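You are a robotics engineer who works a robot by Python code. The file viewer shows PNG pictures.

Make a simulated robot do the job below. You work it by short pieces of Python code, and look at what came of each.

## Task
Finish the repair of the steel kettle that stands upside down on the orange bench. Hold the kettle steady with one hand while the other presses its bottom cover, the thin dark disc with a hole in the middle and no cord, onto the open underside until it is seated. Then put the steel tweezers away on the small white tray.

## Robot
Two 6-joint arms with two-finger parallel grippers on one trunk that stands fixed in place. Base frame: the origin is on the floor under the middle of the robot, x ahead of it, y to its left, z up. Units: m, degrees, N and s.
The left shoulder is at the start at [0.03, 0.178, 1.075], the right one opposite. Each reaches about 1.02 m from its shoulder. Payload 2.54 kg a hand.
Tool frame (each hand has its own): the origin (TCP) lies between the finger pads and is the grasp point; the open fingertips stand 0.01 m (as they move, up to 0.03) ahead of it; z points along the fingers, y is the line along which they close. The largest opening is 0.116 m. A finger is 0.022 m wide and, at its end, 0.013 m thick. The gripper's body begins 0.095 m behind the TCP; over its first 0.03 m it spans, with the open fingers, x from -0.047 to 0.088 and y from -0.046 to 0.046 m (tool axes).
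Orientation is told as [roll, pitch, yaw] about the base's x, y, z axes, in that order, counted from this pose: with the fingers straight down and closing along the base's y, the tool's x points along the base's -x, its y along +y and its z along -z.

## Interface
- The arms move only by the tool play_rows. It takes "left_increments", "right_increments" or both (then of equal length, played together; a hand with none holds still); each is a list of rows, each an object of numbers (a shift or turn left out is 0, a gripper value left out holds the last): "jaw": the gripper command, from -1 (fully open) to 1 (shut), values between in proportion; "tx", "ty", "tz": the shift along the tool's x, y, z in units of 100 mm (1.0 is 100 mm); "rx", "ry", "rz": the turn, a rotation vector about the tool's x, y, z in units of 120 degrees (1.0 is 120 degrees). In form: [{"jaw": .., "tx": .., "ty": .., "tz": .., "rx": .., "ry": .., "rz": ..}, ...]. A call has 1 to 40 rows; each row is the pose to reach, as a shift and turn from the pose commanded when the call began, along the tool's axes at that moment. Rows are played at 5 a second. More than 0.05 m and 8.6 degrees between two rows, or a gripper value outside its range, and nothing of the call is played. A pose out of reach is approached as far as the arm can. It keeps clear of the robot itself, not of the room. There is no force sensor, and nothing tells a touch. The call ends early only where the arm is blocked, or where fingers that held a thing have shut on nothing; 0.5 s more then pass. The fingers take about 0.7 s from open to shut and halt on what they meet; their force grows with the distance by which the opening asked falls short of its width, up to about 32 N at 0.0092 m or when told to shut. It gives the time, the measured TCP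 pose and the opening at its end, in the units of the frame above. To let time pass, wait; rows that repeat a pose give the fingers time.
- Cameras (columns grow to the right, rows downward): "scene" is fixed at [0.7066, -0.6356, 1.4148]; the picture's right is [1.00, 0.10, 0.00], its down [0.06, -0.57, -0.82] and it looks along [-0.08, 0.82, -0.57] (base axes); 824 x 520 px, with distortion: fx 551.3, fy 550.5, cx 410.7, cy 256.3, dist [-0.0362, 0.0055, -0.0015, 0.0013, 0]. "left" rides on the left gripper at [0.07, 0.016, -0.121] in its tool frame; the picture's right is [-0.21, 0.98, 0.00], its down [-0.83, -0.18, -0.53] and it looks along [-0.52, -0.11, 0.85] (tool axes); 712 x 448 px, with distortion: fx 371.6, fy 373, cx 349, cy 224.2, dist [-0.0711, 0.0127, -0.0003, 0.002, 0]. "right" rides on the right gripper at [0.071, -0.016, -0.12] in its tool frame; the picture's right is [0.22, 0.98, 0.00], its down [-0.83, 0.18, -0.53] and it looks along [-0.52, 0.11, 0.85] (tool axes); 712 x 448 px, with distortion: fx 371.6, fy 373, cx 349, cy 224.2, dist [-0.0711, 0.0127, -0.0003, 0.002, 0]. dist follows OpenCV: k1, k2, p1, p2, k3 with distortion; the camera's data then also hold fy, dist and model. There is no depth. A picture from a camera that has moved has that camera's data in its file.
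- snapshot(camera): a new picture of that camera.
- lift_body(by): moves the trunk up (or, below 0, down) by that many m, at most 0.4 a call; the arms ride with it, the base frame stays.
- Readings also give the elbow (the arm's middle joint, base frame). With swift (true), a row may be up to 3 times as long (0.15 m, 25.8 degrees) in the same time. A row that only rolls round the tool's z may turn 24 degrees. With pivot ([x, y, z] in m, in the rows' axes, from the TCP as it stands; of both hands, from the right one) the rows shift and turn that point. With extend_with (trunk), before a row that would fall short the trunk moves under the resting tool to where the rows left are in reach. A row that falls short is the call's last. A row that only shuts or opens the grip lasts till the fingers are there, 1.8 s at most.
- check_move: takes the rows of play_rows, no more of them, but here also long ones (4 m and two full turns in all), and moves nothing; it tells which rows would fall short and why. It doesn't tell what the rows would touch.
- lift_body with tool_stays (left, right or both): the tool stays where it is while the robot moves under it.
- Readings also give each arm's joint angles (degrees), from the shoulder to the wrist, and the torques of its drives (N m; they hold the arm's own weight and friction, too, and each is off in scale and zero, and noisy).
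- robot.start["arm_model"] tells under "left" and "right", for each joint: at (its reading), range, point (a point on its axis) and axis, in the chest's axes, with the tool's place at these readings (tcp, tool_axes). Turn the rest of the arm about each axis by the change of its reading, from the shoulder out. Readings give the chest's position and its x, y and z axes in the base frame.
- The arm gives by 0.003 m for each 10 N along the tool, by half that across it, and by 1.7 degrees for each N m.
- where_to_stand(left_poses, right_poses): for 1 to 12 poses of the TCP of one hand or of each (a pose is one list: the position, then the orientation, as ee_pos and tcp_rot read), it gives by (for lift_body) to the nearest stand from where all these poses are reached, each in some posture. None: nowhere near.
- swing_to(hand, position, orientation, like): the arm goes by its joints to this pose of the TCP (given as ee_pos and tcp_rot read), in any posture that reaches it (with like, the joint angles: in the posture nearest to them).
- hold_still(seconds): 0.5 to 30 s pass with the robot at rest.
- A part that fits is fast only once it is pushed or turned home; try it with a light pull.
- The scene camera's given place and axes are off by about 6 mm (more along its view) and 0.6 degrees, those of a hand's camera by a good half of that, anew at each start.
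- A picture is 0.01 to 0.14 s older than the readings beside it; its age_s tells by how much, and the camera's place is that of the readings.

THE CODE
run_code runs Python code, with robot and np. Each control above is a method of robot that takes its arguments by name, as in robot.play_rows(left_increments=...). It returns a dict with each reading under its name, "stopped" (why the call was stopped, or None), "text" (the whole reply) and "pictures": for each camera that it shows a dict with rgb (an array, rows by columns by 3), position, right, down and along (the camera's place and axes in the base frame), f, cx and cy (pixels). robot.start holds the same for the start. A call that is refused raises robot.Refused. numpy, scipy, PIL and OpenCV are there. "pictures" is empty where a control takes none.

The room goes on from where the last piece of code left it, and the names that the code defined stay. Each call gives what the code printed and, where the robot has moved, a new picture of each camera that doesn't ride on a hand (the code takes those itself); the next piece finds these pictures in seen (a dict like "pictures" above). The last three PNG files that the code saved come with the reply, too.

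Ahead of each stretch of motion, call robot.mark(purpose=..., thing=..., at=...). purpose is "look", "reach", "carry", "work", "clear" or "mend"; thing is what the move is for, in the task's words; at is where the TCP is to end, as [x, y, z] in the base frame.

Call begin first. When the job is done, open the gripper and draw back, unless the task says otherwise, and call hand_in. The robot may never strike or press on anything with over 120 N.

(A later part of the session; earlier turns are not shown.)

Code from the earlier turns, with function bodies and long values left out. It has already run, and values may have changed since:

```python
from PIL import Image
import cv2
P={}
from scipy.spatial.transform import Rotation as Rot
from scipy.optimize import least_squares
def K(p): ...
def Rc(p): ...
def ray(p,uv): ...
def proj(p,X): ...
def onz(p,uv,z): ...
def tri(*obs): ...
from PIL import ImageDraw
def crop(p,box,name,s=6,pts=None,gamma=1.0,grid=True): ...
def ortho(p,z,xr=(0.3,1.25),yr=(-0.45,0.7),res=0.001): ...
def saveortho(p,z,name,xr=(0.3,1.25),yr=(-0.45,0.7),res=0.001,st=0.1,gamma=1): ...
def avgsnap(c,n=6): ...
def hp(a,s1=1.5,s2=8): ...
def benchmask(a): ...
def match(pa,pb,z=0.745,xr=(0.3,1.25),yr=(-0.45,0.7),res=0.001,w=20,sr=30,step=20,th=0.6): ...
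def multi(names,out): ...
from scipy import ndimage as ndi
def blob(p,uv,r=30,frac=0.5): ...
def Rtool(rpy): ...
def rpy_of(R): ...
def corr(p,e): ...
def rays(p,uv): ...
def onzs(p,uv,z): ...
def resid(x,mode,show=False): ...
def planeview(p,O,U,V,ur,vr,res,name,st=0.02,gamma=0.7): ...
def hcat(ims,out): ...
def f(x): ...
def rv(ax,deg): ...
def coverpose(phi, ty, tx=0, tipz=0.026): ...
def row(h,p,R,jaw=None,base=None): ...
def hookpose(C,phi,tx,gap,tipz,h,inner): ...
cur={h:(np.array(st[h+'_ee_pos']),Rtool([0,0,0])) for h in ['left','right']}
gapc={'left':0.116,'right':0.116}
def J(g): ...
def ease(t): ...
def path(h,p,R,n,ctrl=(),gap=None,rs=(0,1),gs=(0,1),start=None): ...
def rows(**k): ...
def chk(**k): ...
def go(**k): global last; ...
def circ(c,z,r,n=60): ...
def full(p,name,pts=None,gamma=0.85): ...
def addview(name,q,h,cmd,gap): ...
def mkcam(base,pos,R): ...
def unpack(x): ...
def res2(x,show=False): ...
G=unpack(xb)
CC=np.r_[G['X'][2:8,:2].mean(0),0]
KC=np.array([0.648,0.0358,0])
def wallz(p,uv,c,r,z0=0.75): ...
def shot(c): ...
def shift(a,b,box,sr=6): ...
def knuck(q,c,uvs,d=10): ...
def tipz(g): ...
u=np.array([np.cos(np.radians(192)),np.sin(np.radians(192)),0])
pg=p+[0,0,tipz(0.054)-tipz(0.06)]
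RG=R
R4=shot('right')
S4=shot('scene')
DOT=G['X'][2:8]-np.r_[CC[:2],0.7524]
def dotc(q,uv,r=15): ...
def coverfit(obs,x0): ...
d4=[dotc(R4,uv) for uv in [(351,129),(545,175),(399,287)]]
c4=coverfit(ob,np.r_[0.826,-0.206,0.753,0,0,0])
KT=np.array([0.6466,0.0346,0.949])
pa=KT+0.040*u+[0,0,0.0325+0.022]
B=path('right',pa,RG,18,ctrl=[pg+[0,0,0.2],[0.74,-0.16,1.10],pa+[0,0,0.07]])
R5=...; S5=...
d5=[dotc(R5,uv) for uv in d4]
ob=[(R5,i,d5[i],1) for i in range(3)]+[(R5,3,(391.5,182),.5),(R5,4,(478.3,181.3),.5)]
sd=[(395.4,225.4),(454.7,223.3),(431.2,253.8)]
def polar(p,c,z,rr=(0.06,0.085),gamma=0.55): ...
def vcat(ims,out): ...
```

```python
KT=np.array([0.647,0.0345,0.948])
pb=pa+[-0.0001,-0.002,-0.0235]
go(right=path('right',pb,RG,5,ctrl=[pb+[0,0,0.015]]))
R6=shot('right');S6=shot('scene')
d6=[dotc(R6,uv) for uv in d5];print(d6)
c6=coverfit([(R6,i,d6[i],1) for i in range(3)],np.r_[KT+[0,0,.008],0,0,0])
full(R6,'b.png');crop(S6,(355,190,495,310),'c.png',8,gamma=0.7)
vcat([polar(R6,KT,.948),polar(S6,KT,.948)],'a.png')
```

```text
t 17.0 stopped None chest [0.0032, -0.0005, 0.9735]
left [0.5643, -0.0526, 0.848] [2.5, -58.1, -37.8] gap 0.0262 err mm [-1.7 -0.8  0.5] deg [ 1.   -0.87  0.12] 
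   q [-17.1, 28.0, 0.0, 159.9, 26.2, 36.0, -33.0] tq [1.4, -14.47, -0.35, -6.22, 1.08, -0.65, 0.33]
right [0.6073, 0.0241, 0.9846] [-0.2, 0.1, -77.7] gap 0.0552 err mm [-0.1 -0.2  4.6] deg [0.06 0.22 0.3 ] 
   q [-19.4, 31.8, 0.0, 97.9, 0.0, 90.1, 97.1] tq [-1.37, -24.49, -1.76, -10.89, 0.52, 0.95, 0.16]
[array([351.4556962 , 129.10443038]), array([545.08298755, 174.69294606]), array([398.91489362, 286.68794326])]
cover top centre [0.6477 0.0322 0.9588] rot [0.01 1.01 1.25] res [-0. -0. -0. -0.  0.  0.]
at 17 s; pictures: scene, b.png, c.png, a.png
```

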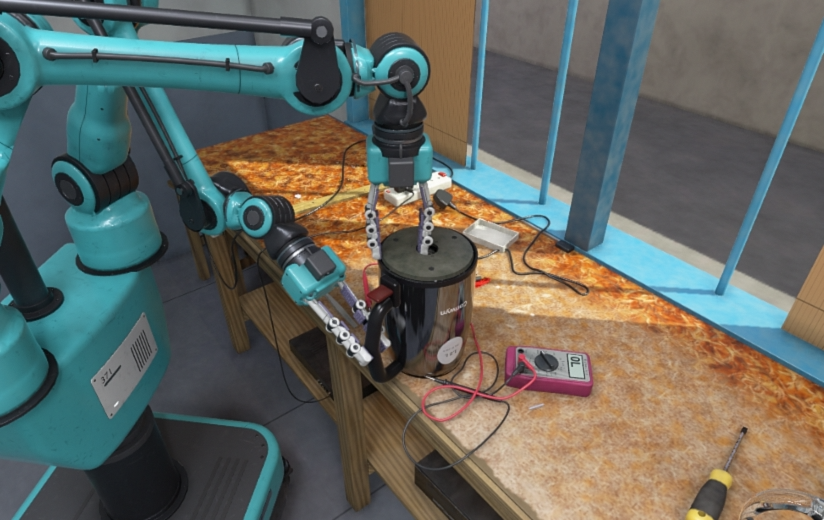

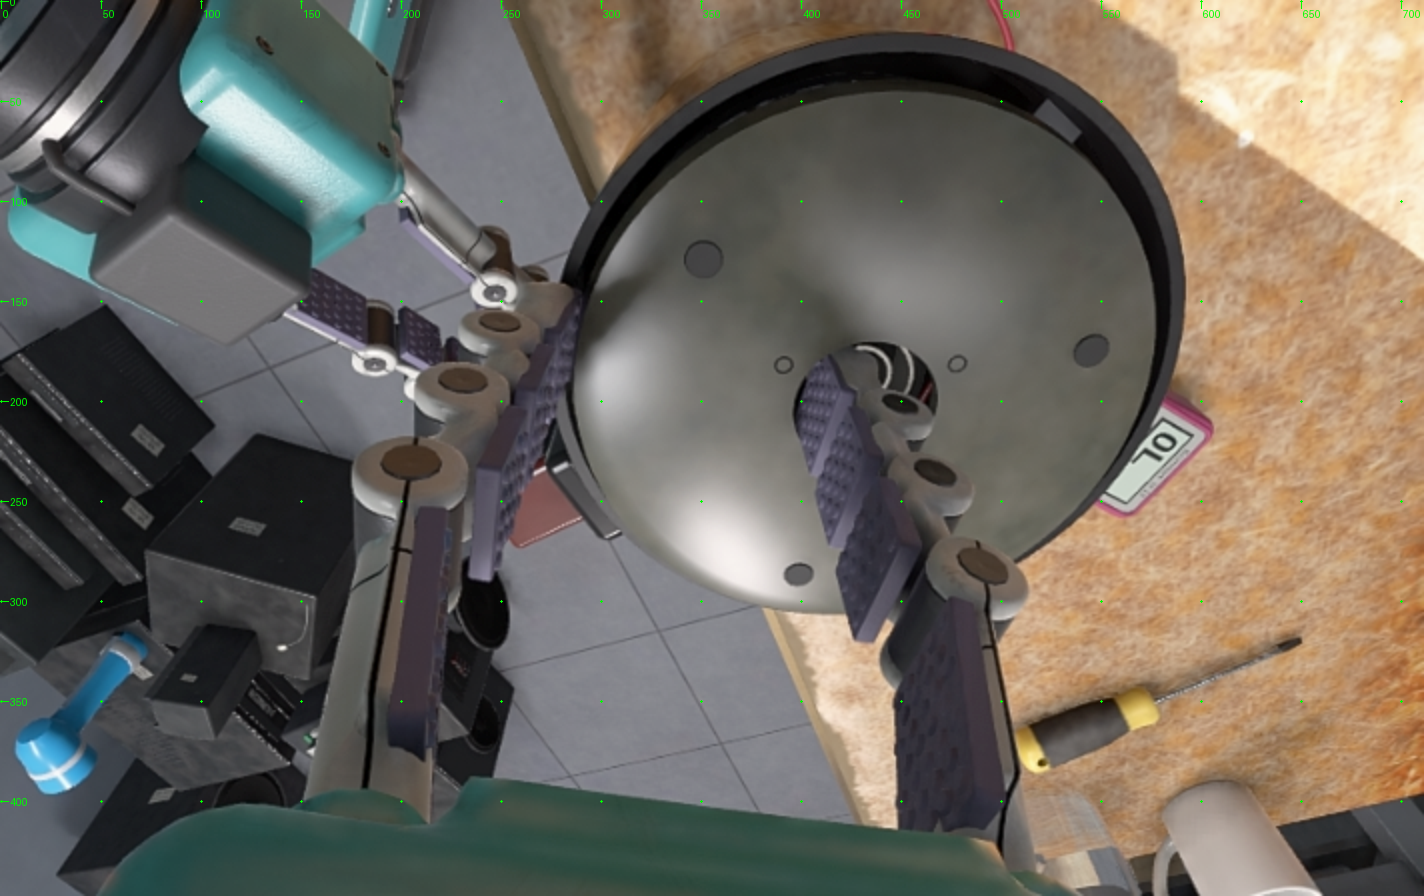

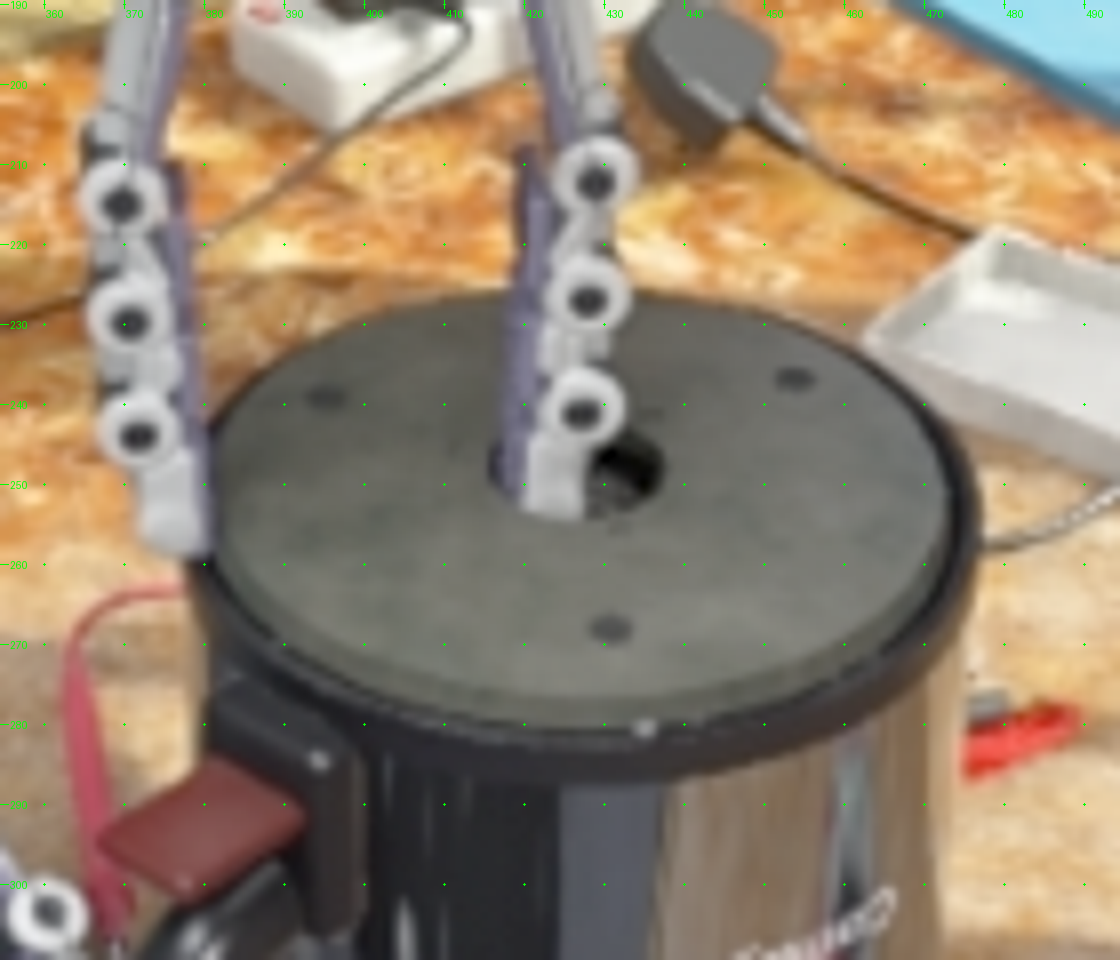

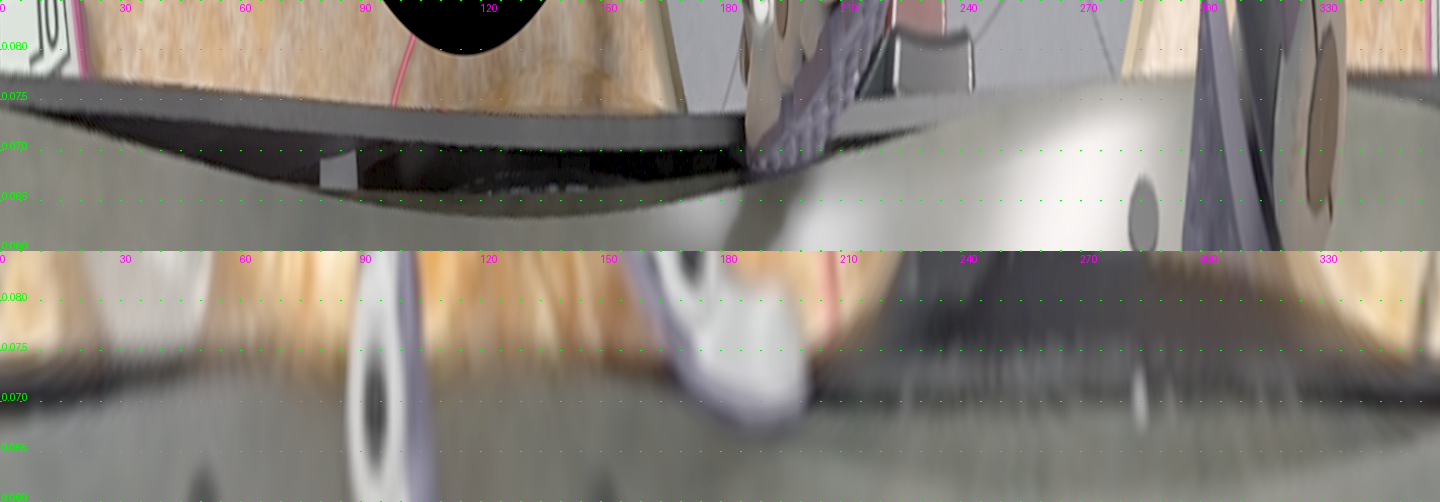

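```python
def edgepts(p,c,z,angs,rr,sign=0):
    out=[]
    for a in np.radians(angs):
        rs=np.arange(rr[0],rr[1],0.0001);uv=proj(p,np.c_[c[0]+rs*np.cos(a),c[1]+rs*np.sin(a),np.full(len(rs),z)])
        g=ndi.map_coordinates(p['rgb'].astype(float).mean(2),[uv[:,1],uv[:,0]],order=1);d=ndi.gaussian_filter1d(g,3,order=1)
        out.append(uv[np.argmax(d*sign if sign else abs(d))])
    return np.array(out)
eo=edgepts(R6,KT,.948,list(range(25,95,5))+list(range(102,183,5))+[250,255,260,338,342,346,350],(0.072,0.080),1)
ei=edgepts(R6,KT,.948,list(range(20,75,5))+list(range(95,183,5))+[216,220,224],(0.069,0.0728),1)
ei=ei[8:]
def rimfit(p,eo,ro=0.074):
    f=lambda x:np.linalg.norm(onzs(p,eo,x[2])[:,:2]-x[:2],axis=1)-ro
    s=least_squares(f,KT,loss='soft_l1',f_scale=.0003);print('rim',s.x.round(4),np.abs(s.fun).max().round(4),s.fun.std().round(5));return s.x
for ro in (0.074,0.0745):
    k6=rimfit(R6,eo,ro);print('inner r',np.median(np.linalg.norm(onzs(R6,ei,k6[2])[:,:2]-k6[:2],axis=1)),'cover-rim',(c6[:3]-k6).round(4))
sd=[(395.1,239),(453.8,236.7),(430.7,268)]
print([tri((R6,d6[i]),(S6,sd[i])) for i in range(3)], shift(S5,S6,(435,335,465,365)))
```

```text
rim [0.6471 0.0349 0.9522] 0.0039 0.00082
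inner r 0.07055697480949027 cover-rim [ 0.0006 -0.0026  0.0067]
rim [0.6475 0.0345 0.9511] 0.0039 0.00083
inner r 0.07103387246450646 cover-rim [ 0.0001 -0.0023  0.0077]
[(array([0.5984, 0.0479, 0.9587]), [0.0007, 0.0007]), (array([0.6854, 0.0662, 0.9579]), [0.0006, 0.0006]), (array([ 0.6578, -0.0185,  0.9583]), [0.0006, 0.0006])] (np.float32(-0.02), np.float32(-0.01), 1.0)
at 17 s; pictures: none, as the robot has not moved
```

```python
pb2=pb+[-0.0002,0.0018,0.0012]
go(right=[(pb2,RG,gapc['right'])])
R7=shot('right');S7=shot('scene')
d7=[dotc(R7,uv) for uv in d6]
c7=coverfit([(R7,i,d7[i],1) for i in range(3)],np.r_[KT+[0,0,.008],0,0,0])
eo=edgepts(R7,KT,.950,list(range(25,95,5))+list(range(102,183,5))+[250,255,260,338,342,346,350],(0.072,0.080),1)
for ro in (0.074,0.0745):
    k7=rimfit(R7,eo,ro);print('cover-rim',(c7[:3]-k7).round(4))
full(R7,'b.png');crop(S7,(355,190,495,310),'c.png',8,gamma=0.7)
vcat([polar(R7,k7,k7[2]),polar(S7,KT,.9485)],'a.png')
```

```text
t 17.3 stopped None chest [0.0032, -0.0006, 0.9734]
left [0.5643, -0.0526, 0.848] [2.5, -58.1, -37.8] gap 0.0262 err mm [-1.7 -0.8  0.5] deg [ 1.   -0.87  0.12] 
   q [-17.1, 28.0, 0.0, 159.9, 26.2, 36.0, -33.0] tq [1.29, -15.04, -0.47, -5.97, 1.01, -0.69, 0.18]
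right [0.6073, 0.0242, 0.9846] [-0.3, 0.0, -77.6] gap 0.0552 err mm [ 0.1 -1.9  3.4] deg [-0.06  0.29  0.4 ] 
   q [-19.4, 31.9, 0.0, 97.8, 0.0, 90.2, 97.1] tq [-2.42, -24.0, -1.79, -11.42, 0.64, 0.47, 0.3]
cover top centre [0.6476 0.0323 0.9588] rot [-0.11  1.22  1.25] res [ 0.  0.  0. -0.  0.  0.]
rim [0.6471 0.0348 0.9522] 0.0039 0.00085
cover-rim [ 0.0005 -0.0025  0.0066]
rim [0.6476 0.0344 0.9512] 0.004 0.00085
cover-rim [ 0.0001 -0.0022  0.0077]
at 17 s; pictures: scene, b.png, c.png, a.png
```

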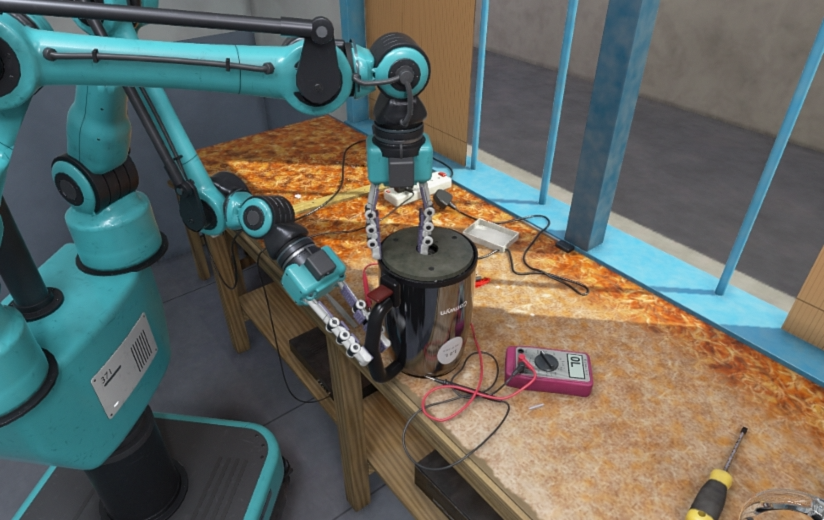

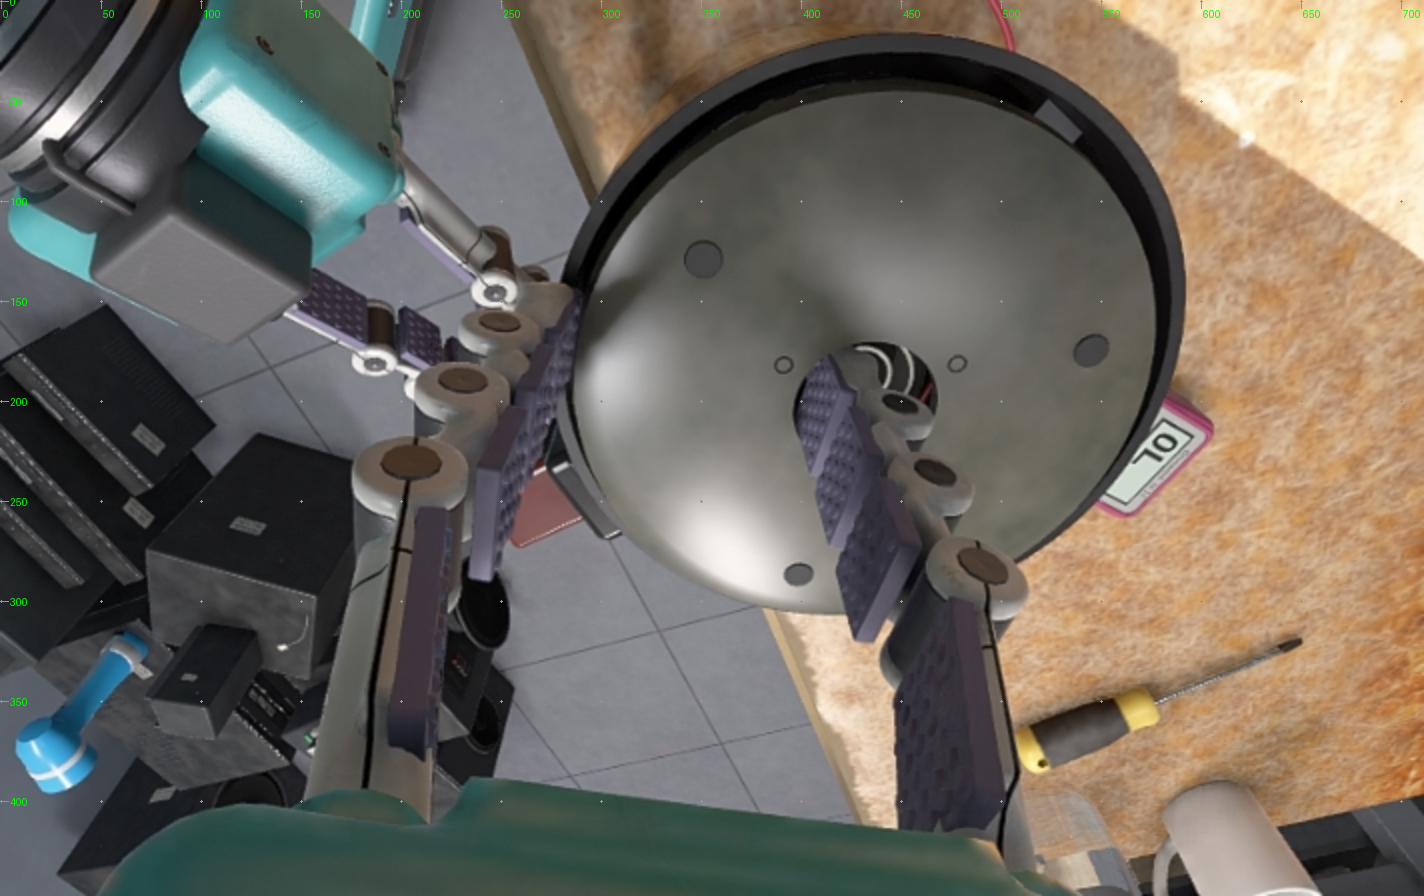

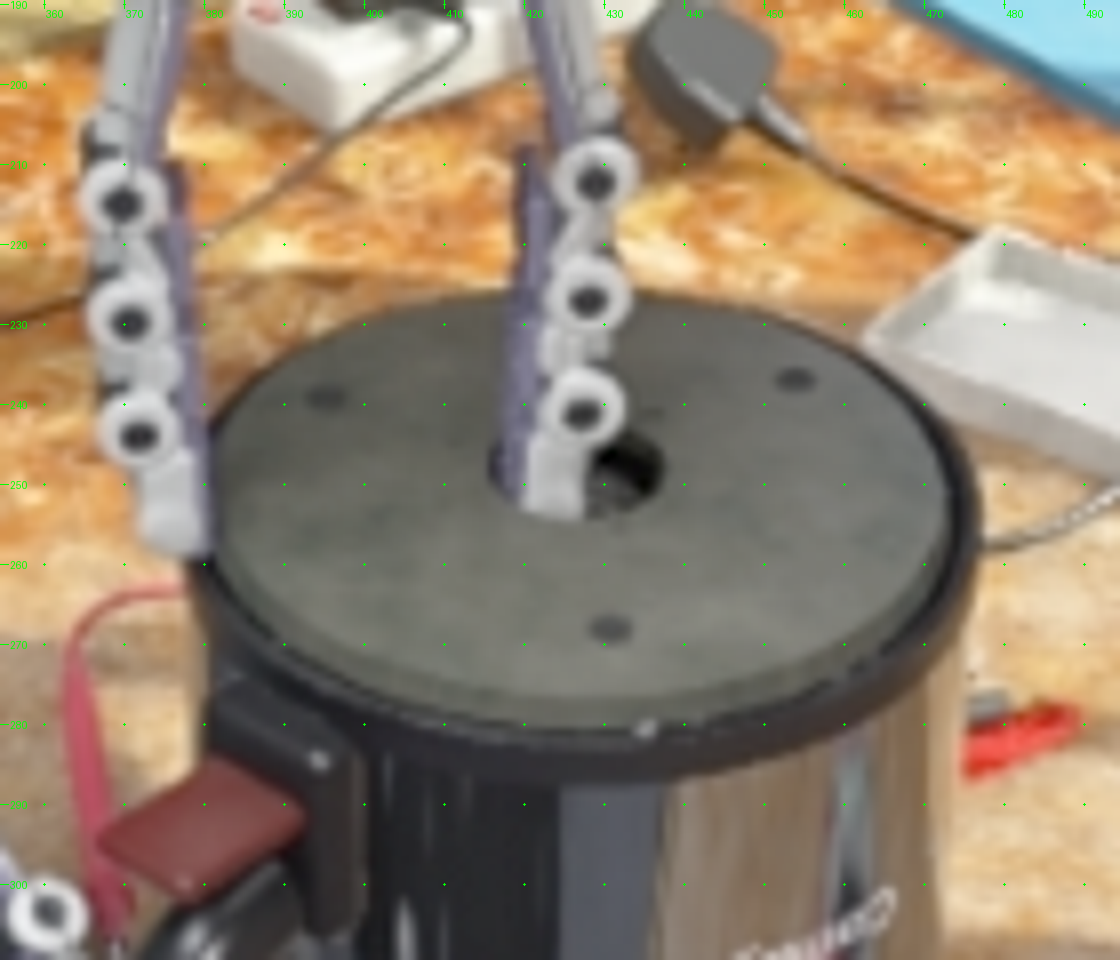

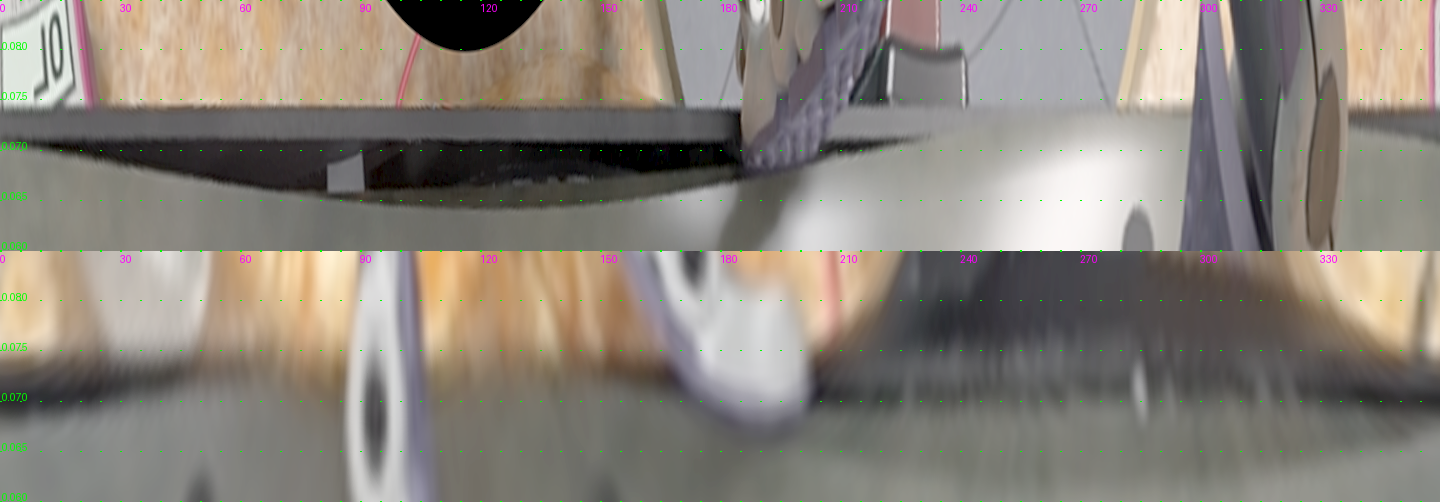

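```python
pb3=pb2+[0,0,0.0016]
go(right=[(pb3,RG,gapc['right'])])
R7=shot('right');S7=shot('scene')
d7=[dotc(R7,uv) for uv in d6]
c7=coverfit([(R7,i,d7[i],1) for i in range(3)],np.r_[KT+[0,0,.008],0,0,0])
eo=edgepts(R7,KT,.950,list(range(25,95,5))+list(range(102,183,5))+[250,255,260,338,342,346,350],(0.072,0.080),1)
k7=rimfit(R7,eo,0.0745);print('cover-rim',(c7[:3]-k7).round(4))
vcat([polar(R7,k7,k7[2]),polar(S7,KT,.9485)],'a.png')
```

```text
t 17.9 stopped None chest [0.0032, -0.0005, 0.9733]
left [0.5642, -0.0526, 0.848] [2.5, -58.1, -37.8] gap 0.0262 err mm [-1.8 -0.8  0.5] deg [ 1.   -0.87  0.12] 
   q [-17.1, 28.0, 0.0, 159.8, 26.2, 36.0, -33.0] tq [1.09, -14.72, -0.35, -5.71, 0.84, -0.88, 0.37]
right [0.6062, 0.0249, 0.9841] [-0.1, 0.2, -77.6] gap 0.0552 err mm [-1.  -1.2  1.3] deg [0.17 0.14 0.4 ] 
   q [-19.5, 31.7, 0.0, 97.9, 0.1, 89.9, 97.3] tq [-1.05, -25.46, -1.68, -12.45, 0.31, 0.24, 0.23]
cover top centre [0.6466 0.0347 0.9586] rot [0.09 0.99 1.25] res [0. 0. 0. 0. 0. 0.]
rim [0.647  0.0354 0.9506] 0.0044 0.00101
cover-rim [-0.0004 -0.0007  0.0079]
at 18 s; pictures: scene, a.png
```

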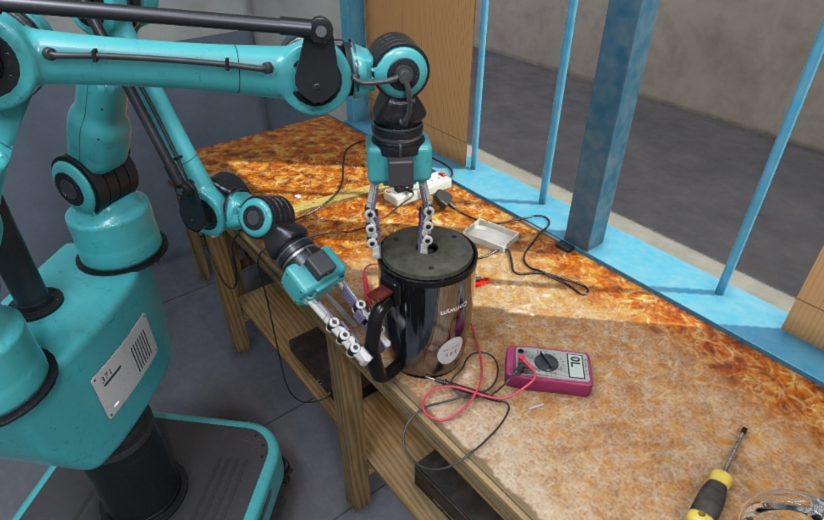

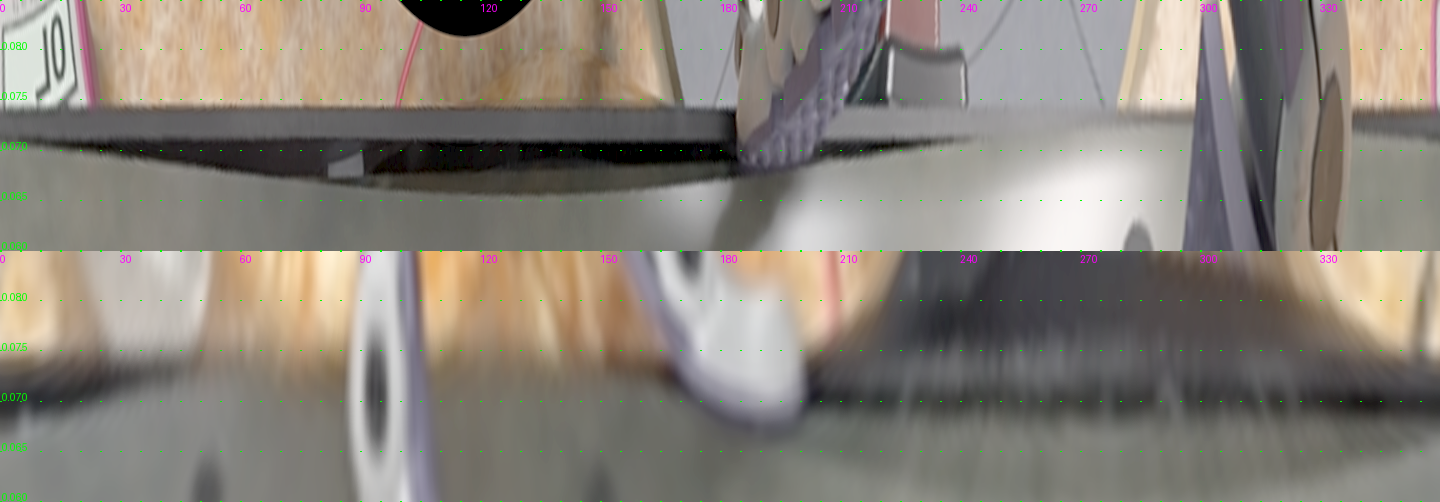

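```python
robot.mark(purpose='clear',thing='bottom cover',at=[float(v) for v in pb3])
go(right=[(pb3,RG,0.068)])
R8=shot('right');S8=shot('scene')
full(R8,'b.png');crop(S8,(355,190,495,310),'c.png',8,gamma=0.7)
```

```text
t 18.6 stopped None chest [0.0033, -0.0005, 0.9734]
left [0.5642, -0.0526, 0.848] [2.5, -58.1, -37.8] gap 0.0262 err mm [-1.8 -0.8  0.5] deg [ 1.   -0.87  0.12] 
   q [-17.1, 28.0, 0.0, 159.9, 26.2, 36.0, -33.0] tq [1.67, -15.12, -0.59, -6.08, 0.88, -0.8, 0.31]
right [0.6069, 0.025, 0.9829] [-0.1, 0.2, -77.6] gap 0.0679 err mm [-0.3 -1.1  0.1] deg [0.17 0.14 0.4 ] 
   q [-19.5, 31.6, 0.0, 97.8, 0.1, 90.0, 97.3] tq [-0.66, -25.48, -1.69, -12.97, 0.18, 0.38, 0.21]
at 19 s; pictures: scene, b.png, c.png
```

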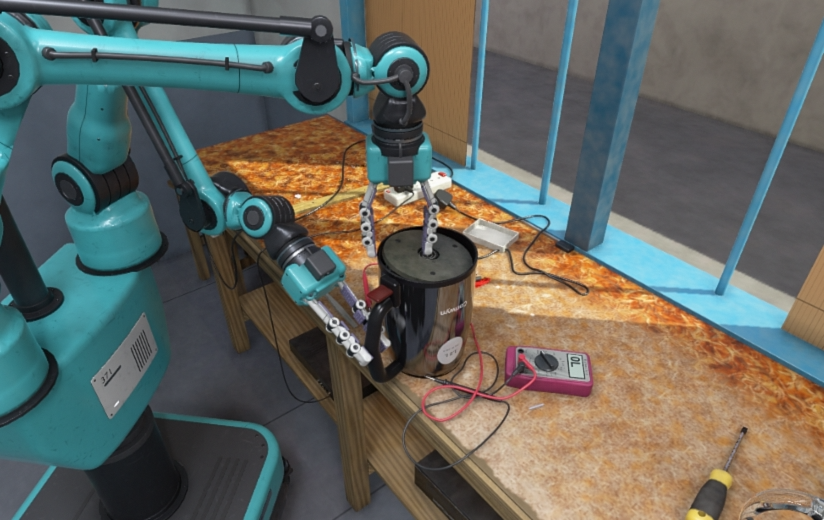

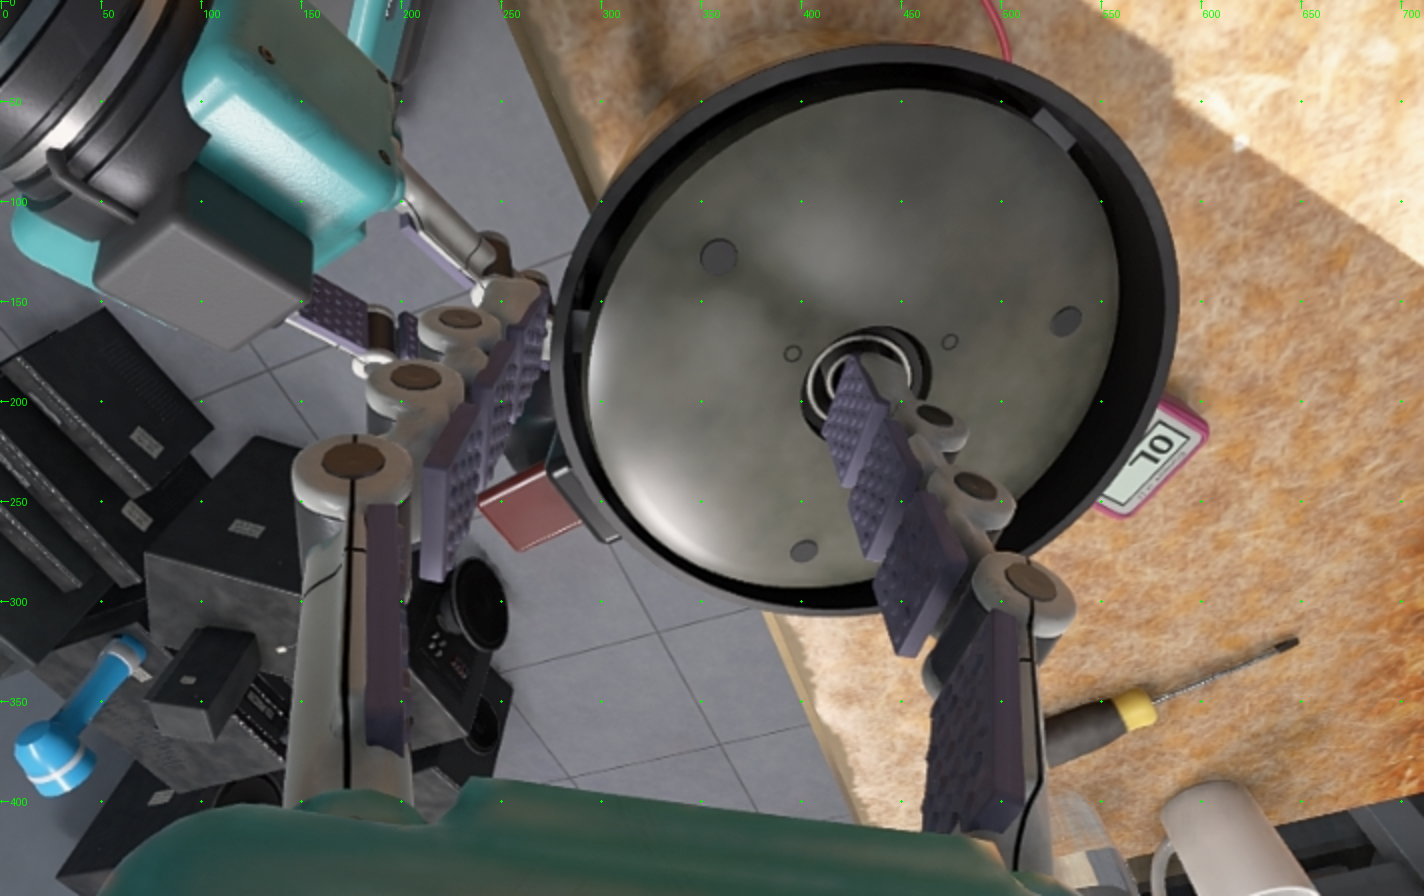

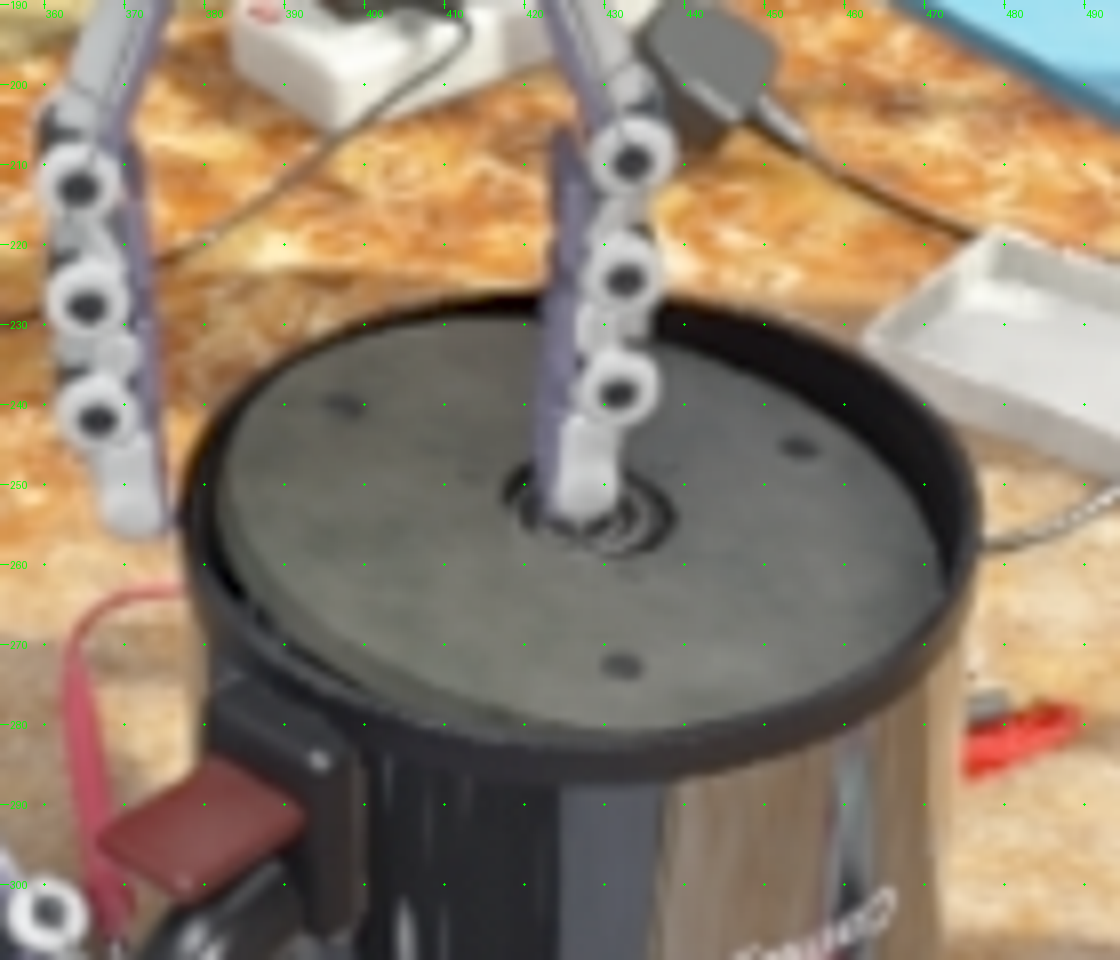

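```python
R9=shot('right');S9=shot('scene')
print(np.abs(R9['rgb'].astype(float)-R8['rgb']).mean())
d9=[dotc(R9,uv) for uv in [(359,128),(533,160),(402,275)]]
ob=[(R9,i,d9[i],1) for i in range(3)]+[(R9,3,(396,176.5),.5),(R9,4,(474.7,170.5),.5)]
c9=coverfit(ob,np.r_[KT+[0,0,.0],0,0.1,0])
sd=[(397.5,240),(454.3,245.3),(432.2,272.7)]
print([tri((R9,d9[i]),(S9,sd[i])) for i in range(3)])
eo=edgepts(R9,KT,.950,list(range(25,95,5))+list(range(102,183,5))+[250,255,260,265,270,338,342,346,350],(0.072,0.080),1)
k9=rimfit(R9,eo,0.0745);print('cover-rim',(c9[:3]-k9).round(4))
crop(R9,(265,10,605,320),'a.png',4,gamma=0.55);crop(R9,(380,145,490,235),'b.png',10,gamma=0.55)
```

```text
0.6930510968432316
cover top centre [0.6496 0.0351 0.9472] rot [-1.7   9.95  1.52] res [-0.  -0.  -0.   0.   0.  -0.  -0.   0.1  0.1  0. ]
[(array([0.6012, 0.0509, 0.955 ]), [0.0003, 0.0003]), (array([0.6865, 0.0694, 0.94  ]), [0.0003, 0.0003]), (array([ 0.6597, -0.0149,  0.9476]), [0.0004, 0.0004])]
rim [0.6473 0.0351 0.9496] 0.0052 0.00109
cover-rim [ 0.0022 -0.     -0.0023]
at 19 s; pictures: a.png, b.png
```

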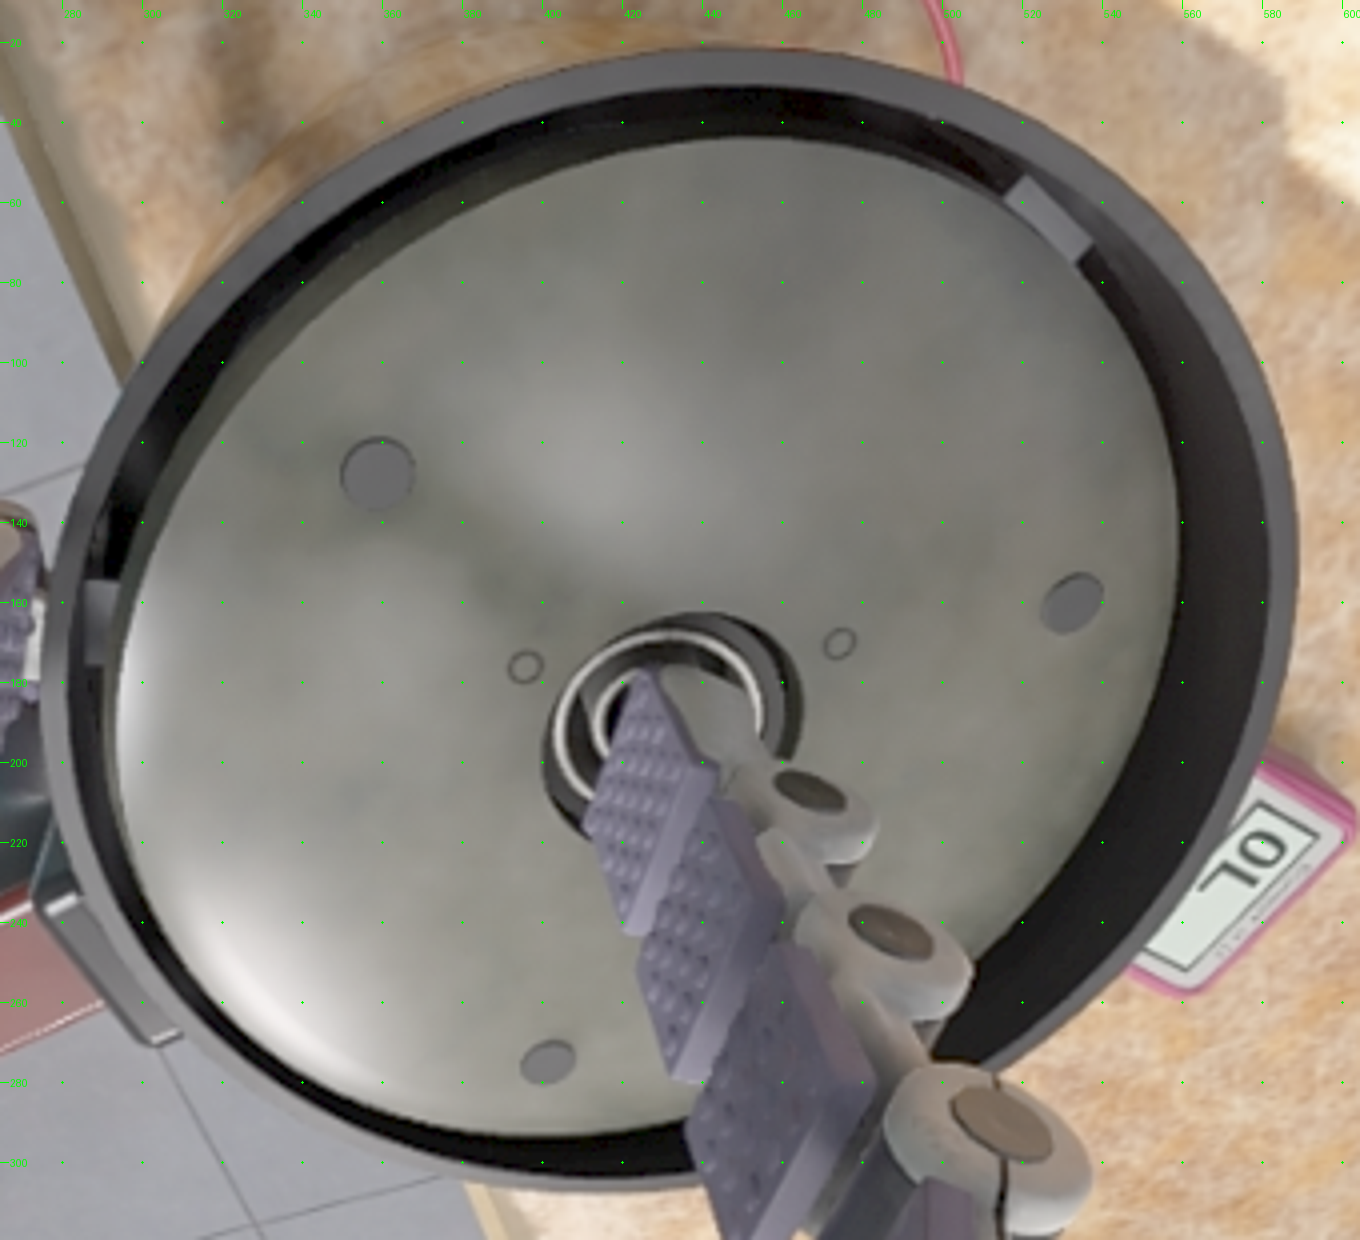

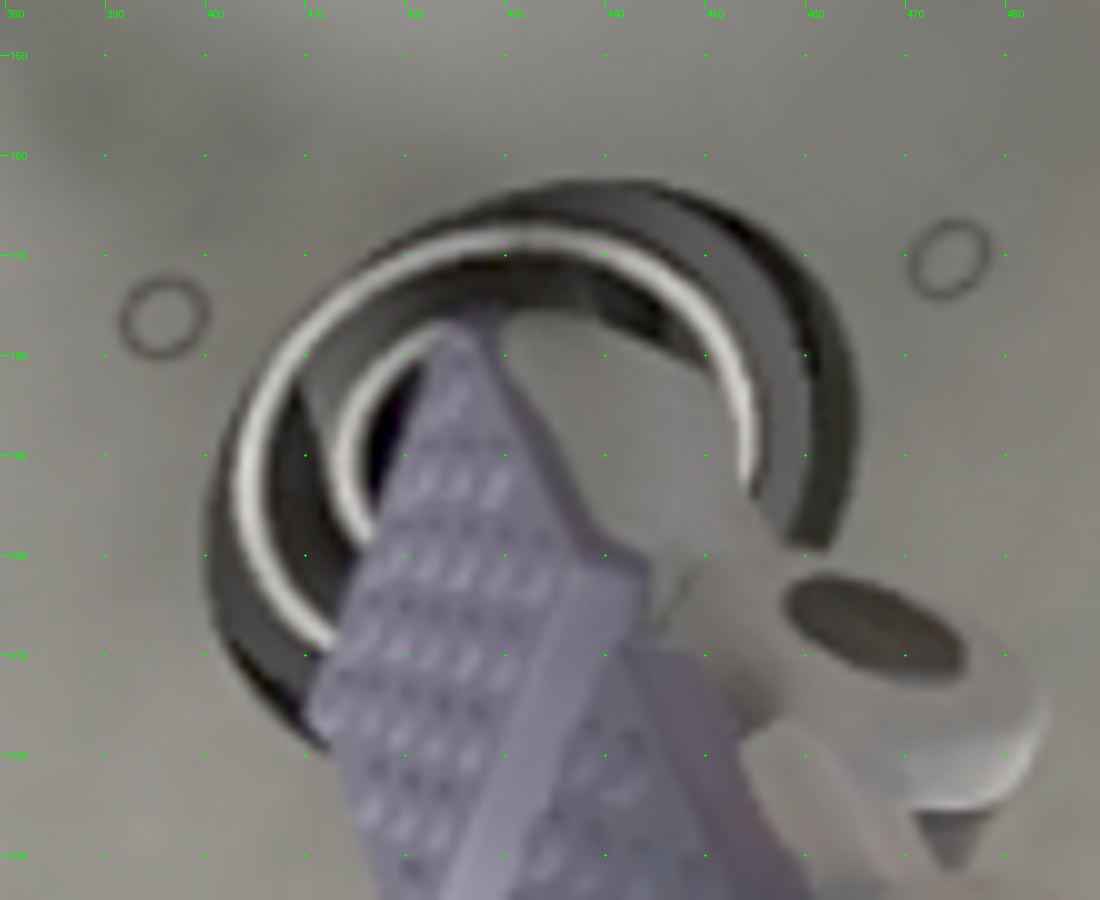

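```python
KT=np.array([0.6472,0.035,0.9496])
def ptip(z,off=0,g=0.068): return np.array([KT[0],KT[1],z+tipz(g)+0.0006])+off*u
p1=ptip(0.9575,-0.0035)
B=path('right',p1,RG,7,ctrl=[pb3+[0,0,0.024],p1+[0,0,0.014]])
B+=[(ptip(0.9545,-0.002),RG,.068),(ptip(0.952,-0.0005),RG,.068),(ptip(0.9495,0.0008),RG,.068)]
for b,_,_ in B: print(round((b-KT)@u,4),round(b[2]-0.0309,4))
robot.mark(purpose='reach',thing='bottom cover',at=[float(v) for v in B[-1][0]])
go(right=B)
R10=shot('right');S10=shot('scene')
full(R10,'b.png');crop(S10,(355,190,495,310),'c.png',8,gamma=0.7)
```

```text
0.0407 0.9551
0.0369 0.9625
0.027 0.9679
0.0146 0.9688
0.0036 0.966
-0.0027 0.9606
-0.0035 0.9575
-0.002 0.9545
-0.0005 0.952
0.0008 0.9495
t 21.1 stopped None chest [0.0034, -0.0005, 0.9734]
left [0.5642, -0.0525, 0.848] [2.5, -58.1, -37.8] gap 0.0262 err mm [-1.8 -0.7  0.5] deg [ 1.   -0.87  0.12] 
   q [-17.1, 27.9, 0.0, 159.9, 26.2, 36.0, -33.0] tq [1.18, -15.21, -0.48, -5.46, 0.91, -0.85, 0.33]
right [0.646, 0.0349, 0.9822] [-0.1, 0.2, -77.6] gap 0.0679 err mm [-0.4  0.1  1.8] deg [0.17 0.14 0.4 ] 
   q [-19.2, 39.2, 0.0, 93.4, 0.1, 89.9, 96.9] tq [-0.12, -27.95, -1.66, -12.73, 0.23, 0.46, 0.17]
at 21 s; pictures: scene, b.png, c.png
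```

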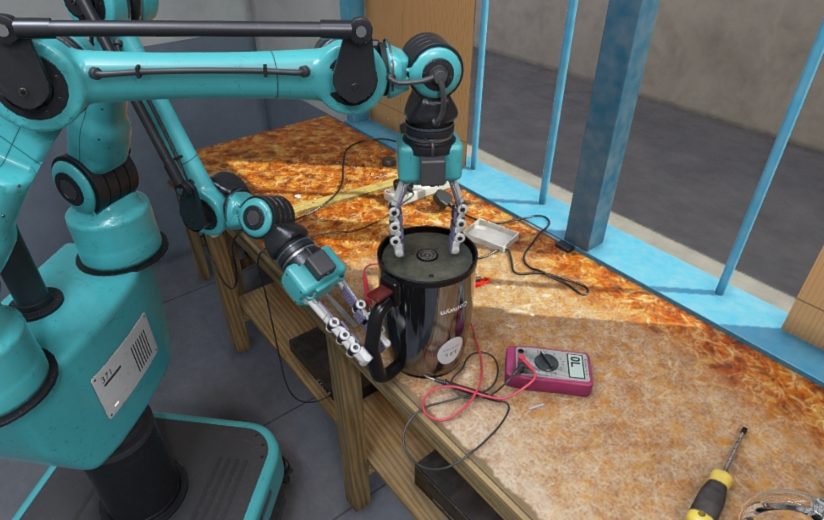

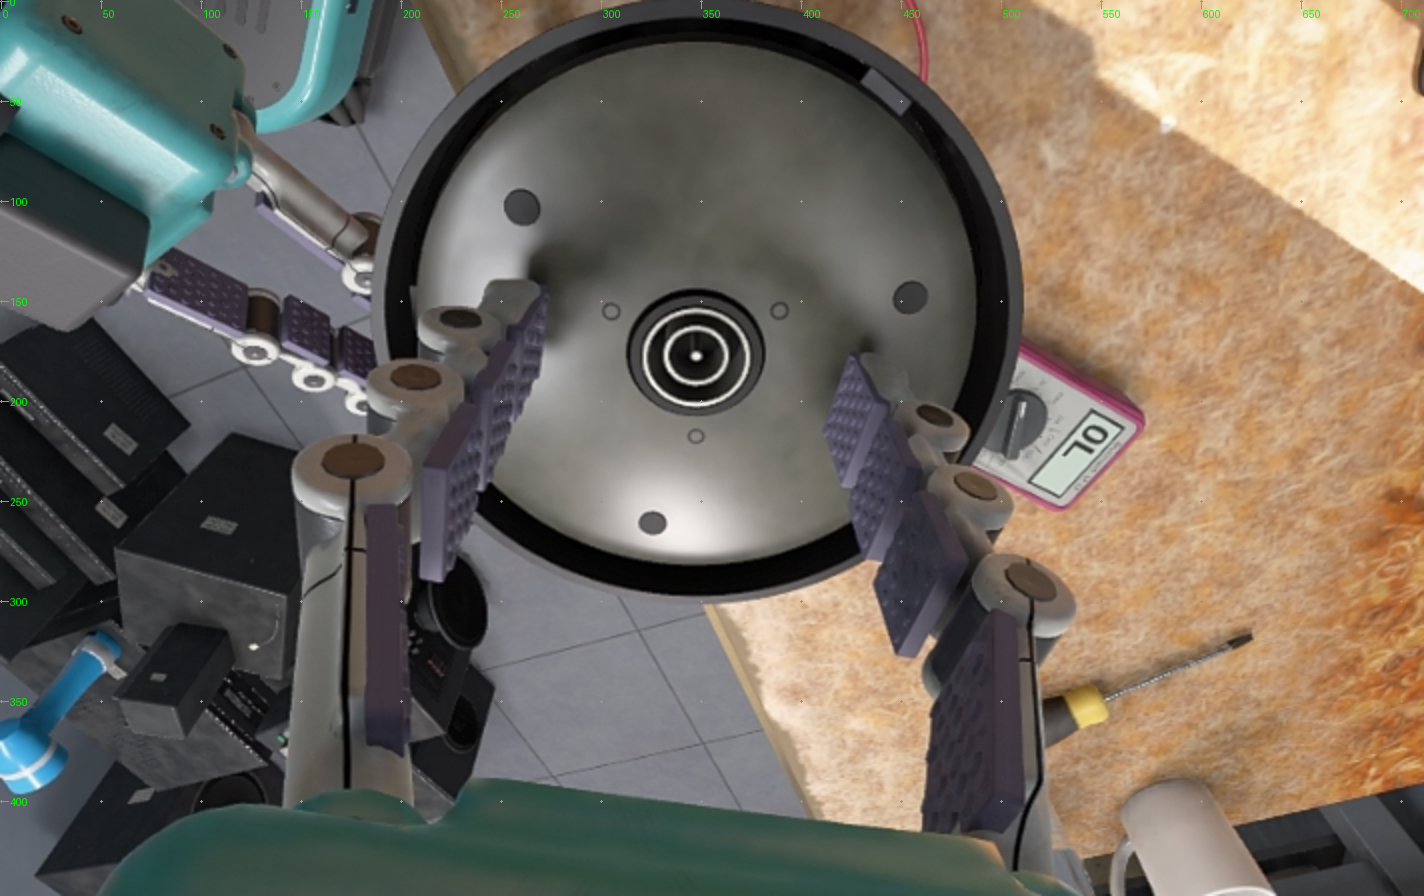

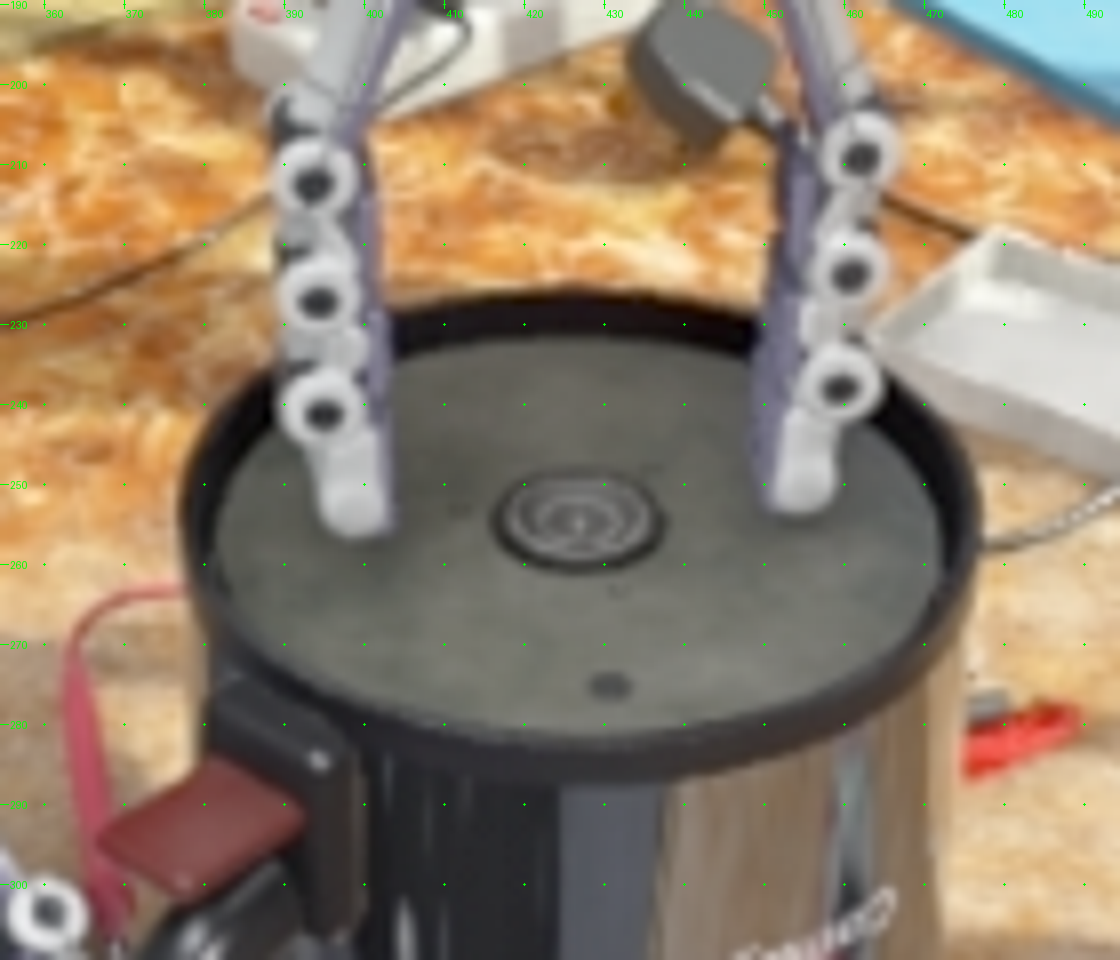

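```python
def state(q,c0):
    pr=proj(q,Rot.from_rotvec(c0[3:]).apply(DOT[:3])+c0[:3]);d=[dotc(q,dotc(q,uv)) for uv in pr]
    c=coverfit([(q,i,d[i],1) for i in range(3)],c0)
    eo=edgepts(q,KT,.950,list(range(25,70,5))+list(range(130,160,5))+list(range(250,320,5)),(0.0715,0.079),1)
    k=rimfit(q,eo,0.0745);print('cover-rim',(c[:3]-k).round(4));return c,k
c10,k10=state(R10,np.r_[KT[:2],0.943,0,0,0.025])
crop(R10,(400,10,490,90),'a.png',10,gamma=0.55)
```

```text
cover top centre [0.6477 0.0344 0.943 ] rot [0.19 0.85 0.98] res [0. 0. 0. 0. 0. 0.]
rim [0.6475 0.0348 0.9493] 0.0044 0.00127
cover-rim [ 0.0001 -0.0003 -0.0063]
at 21 s; pictures: a.png
```

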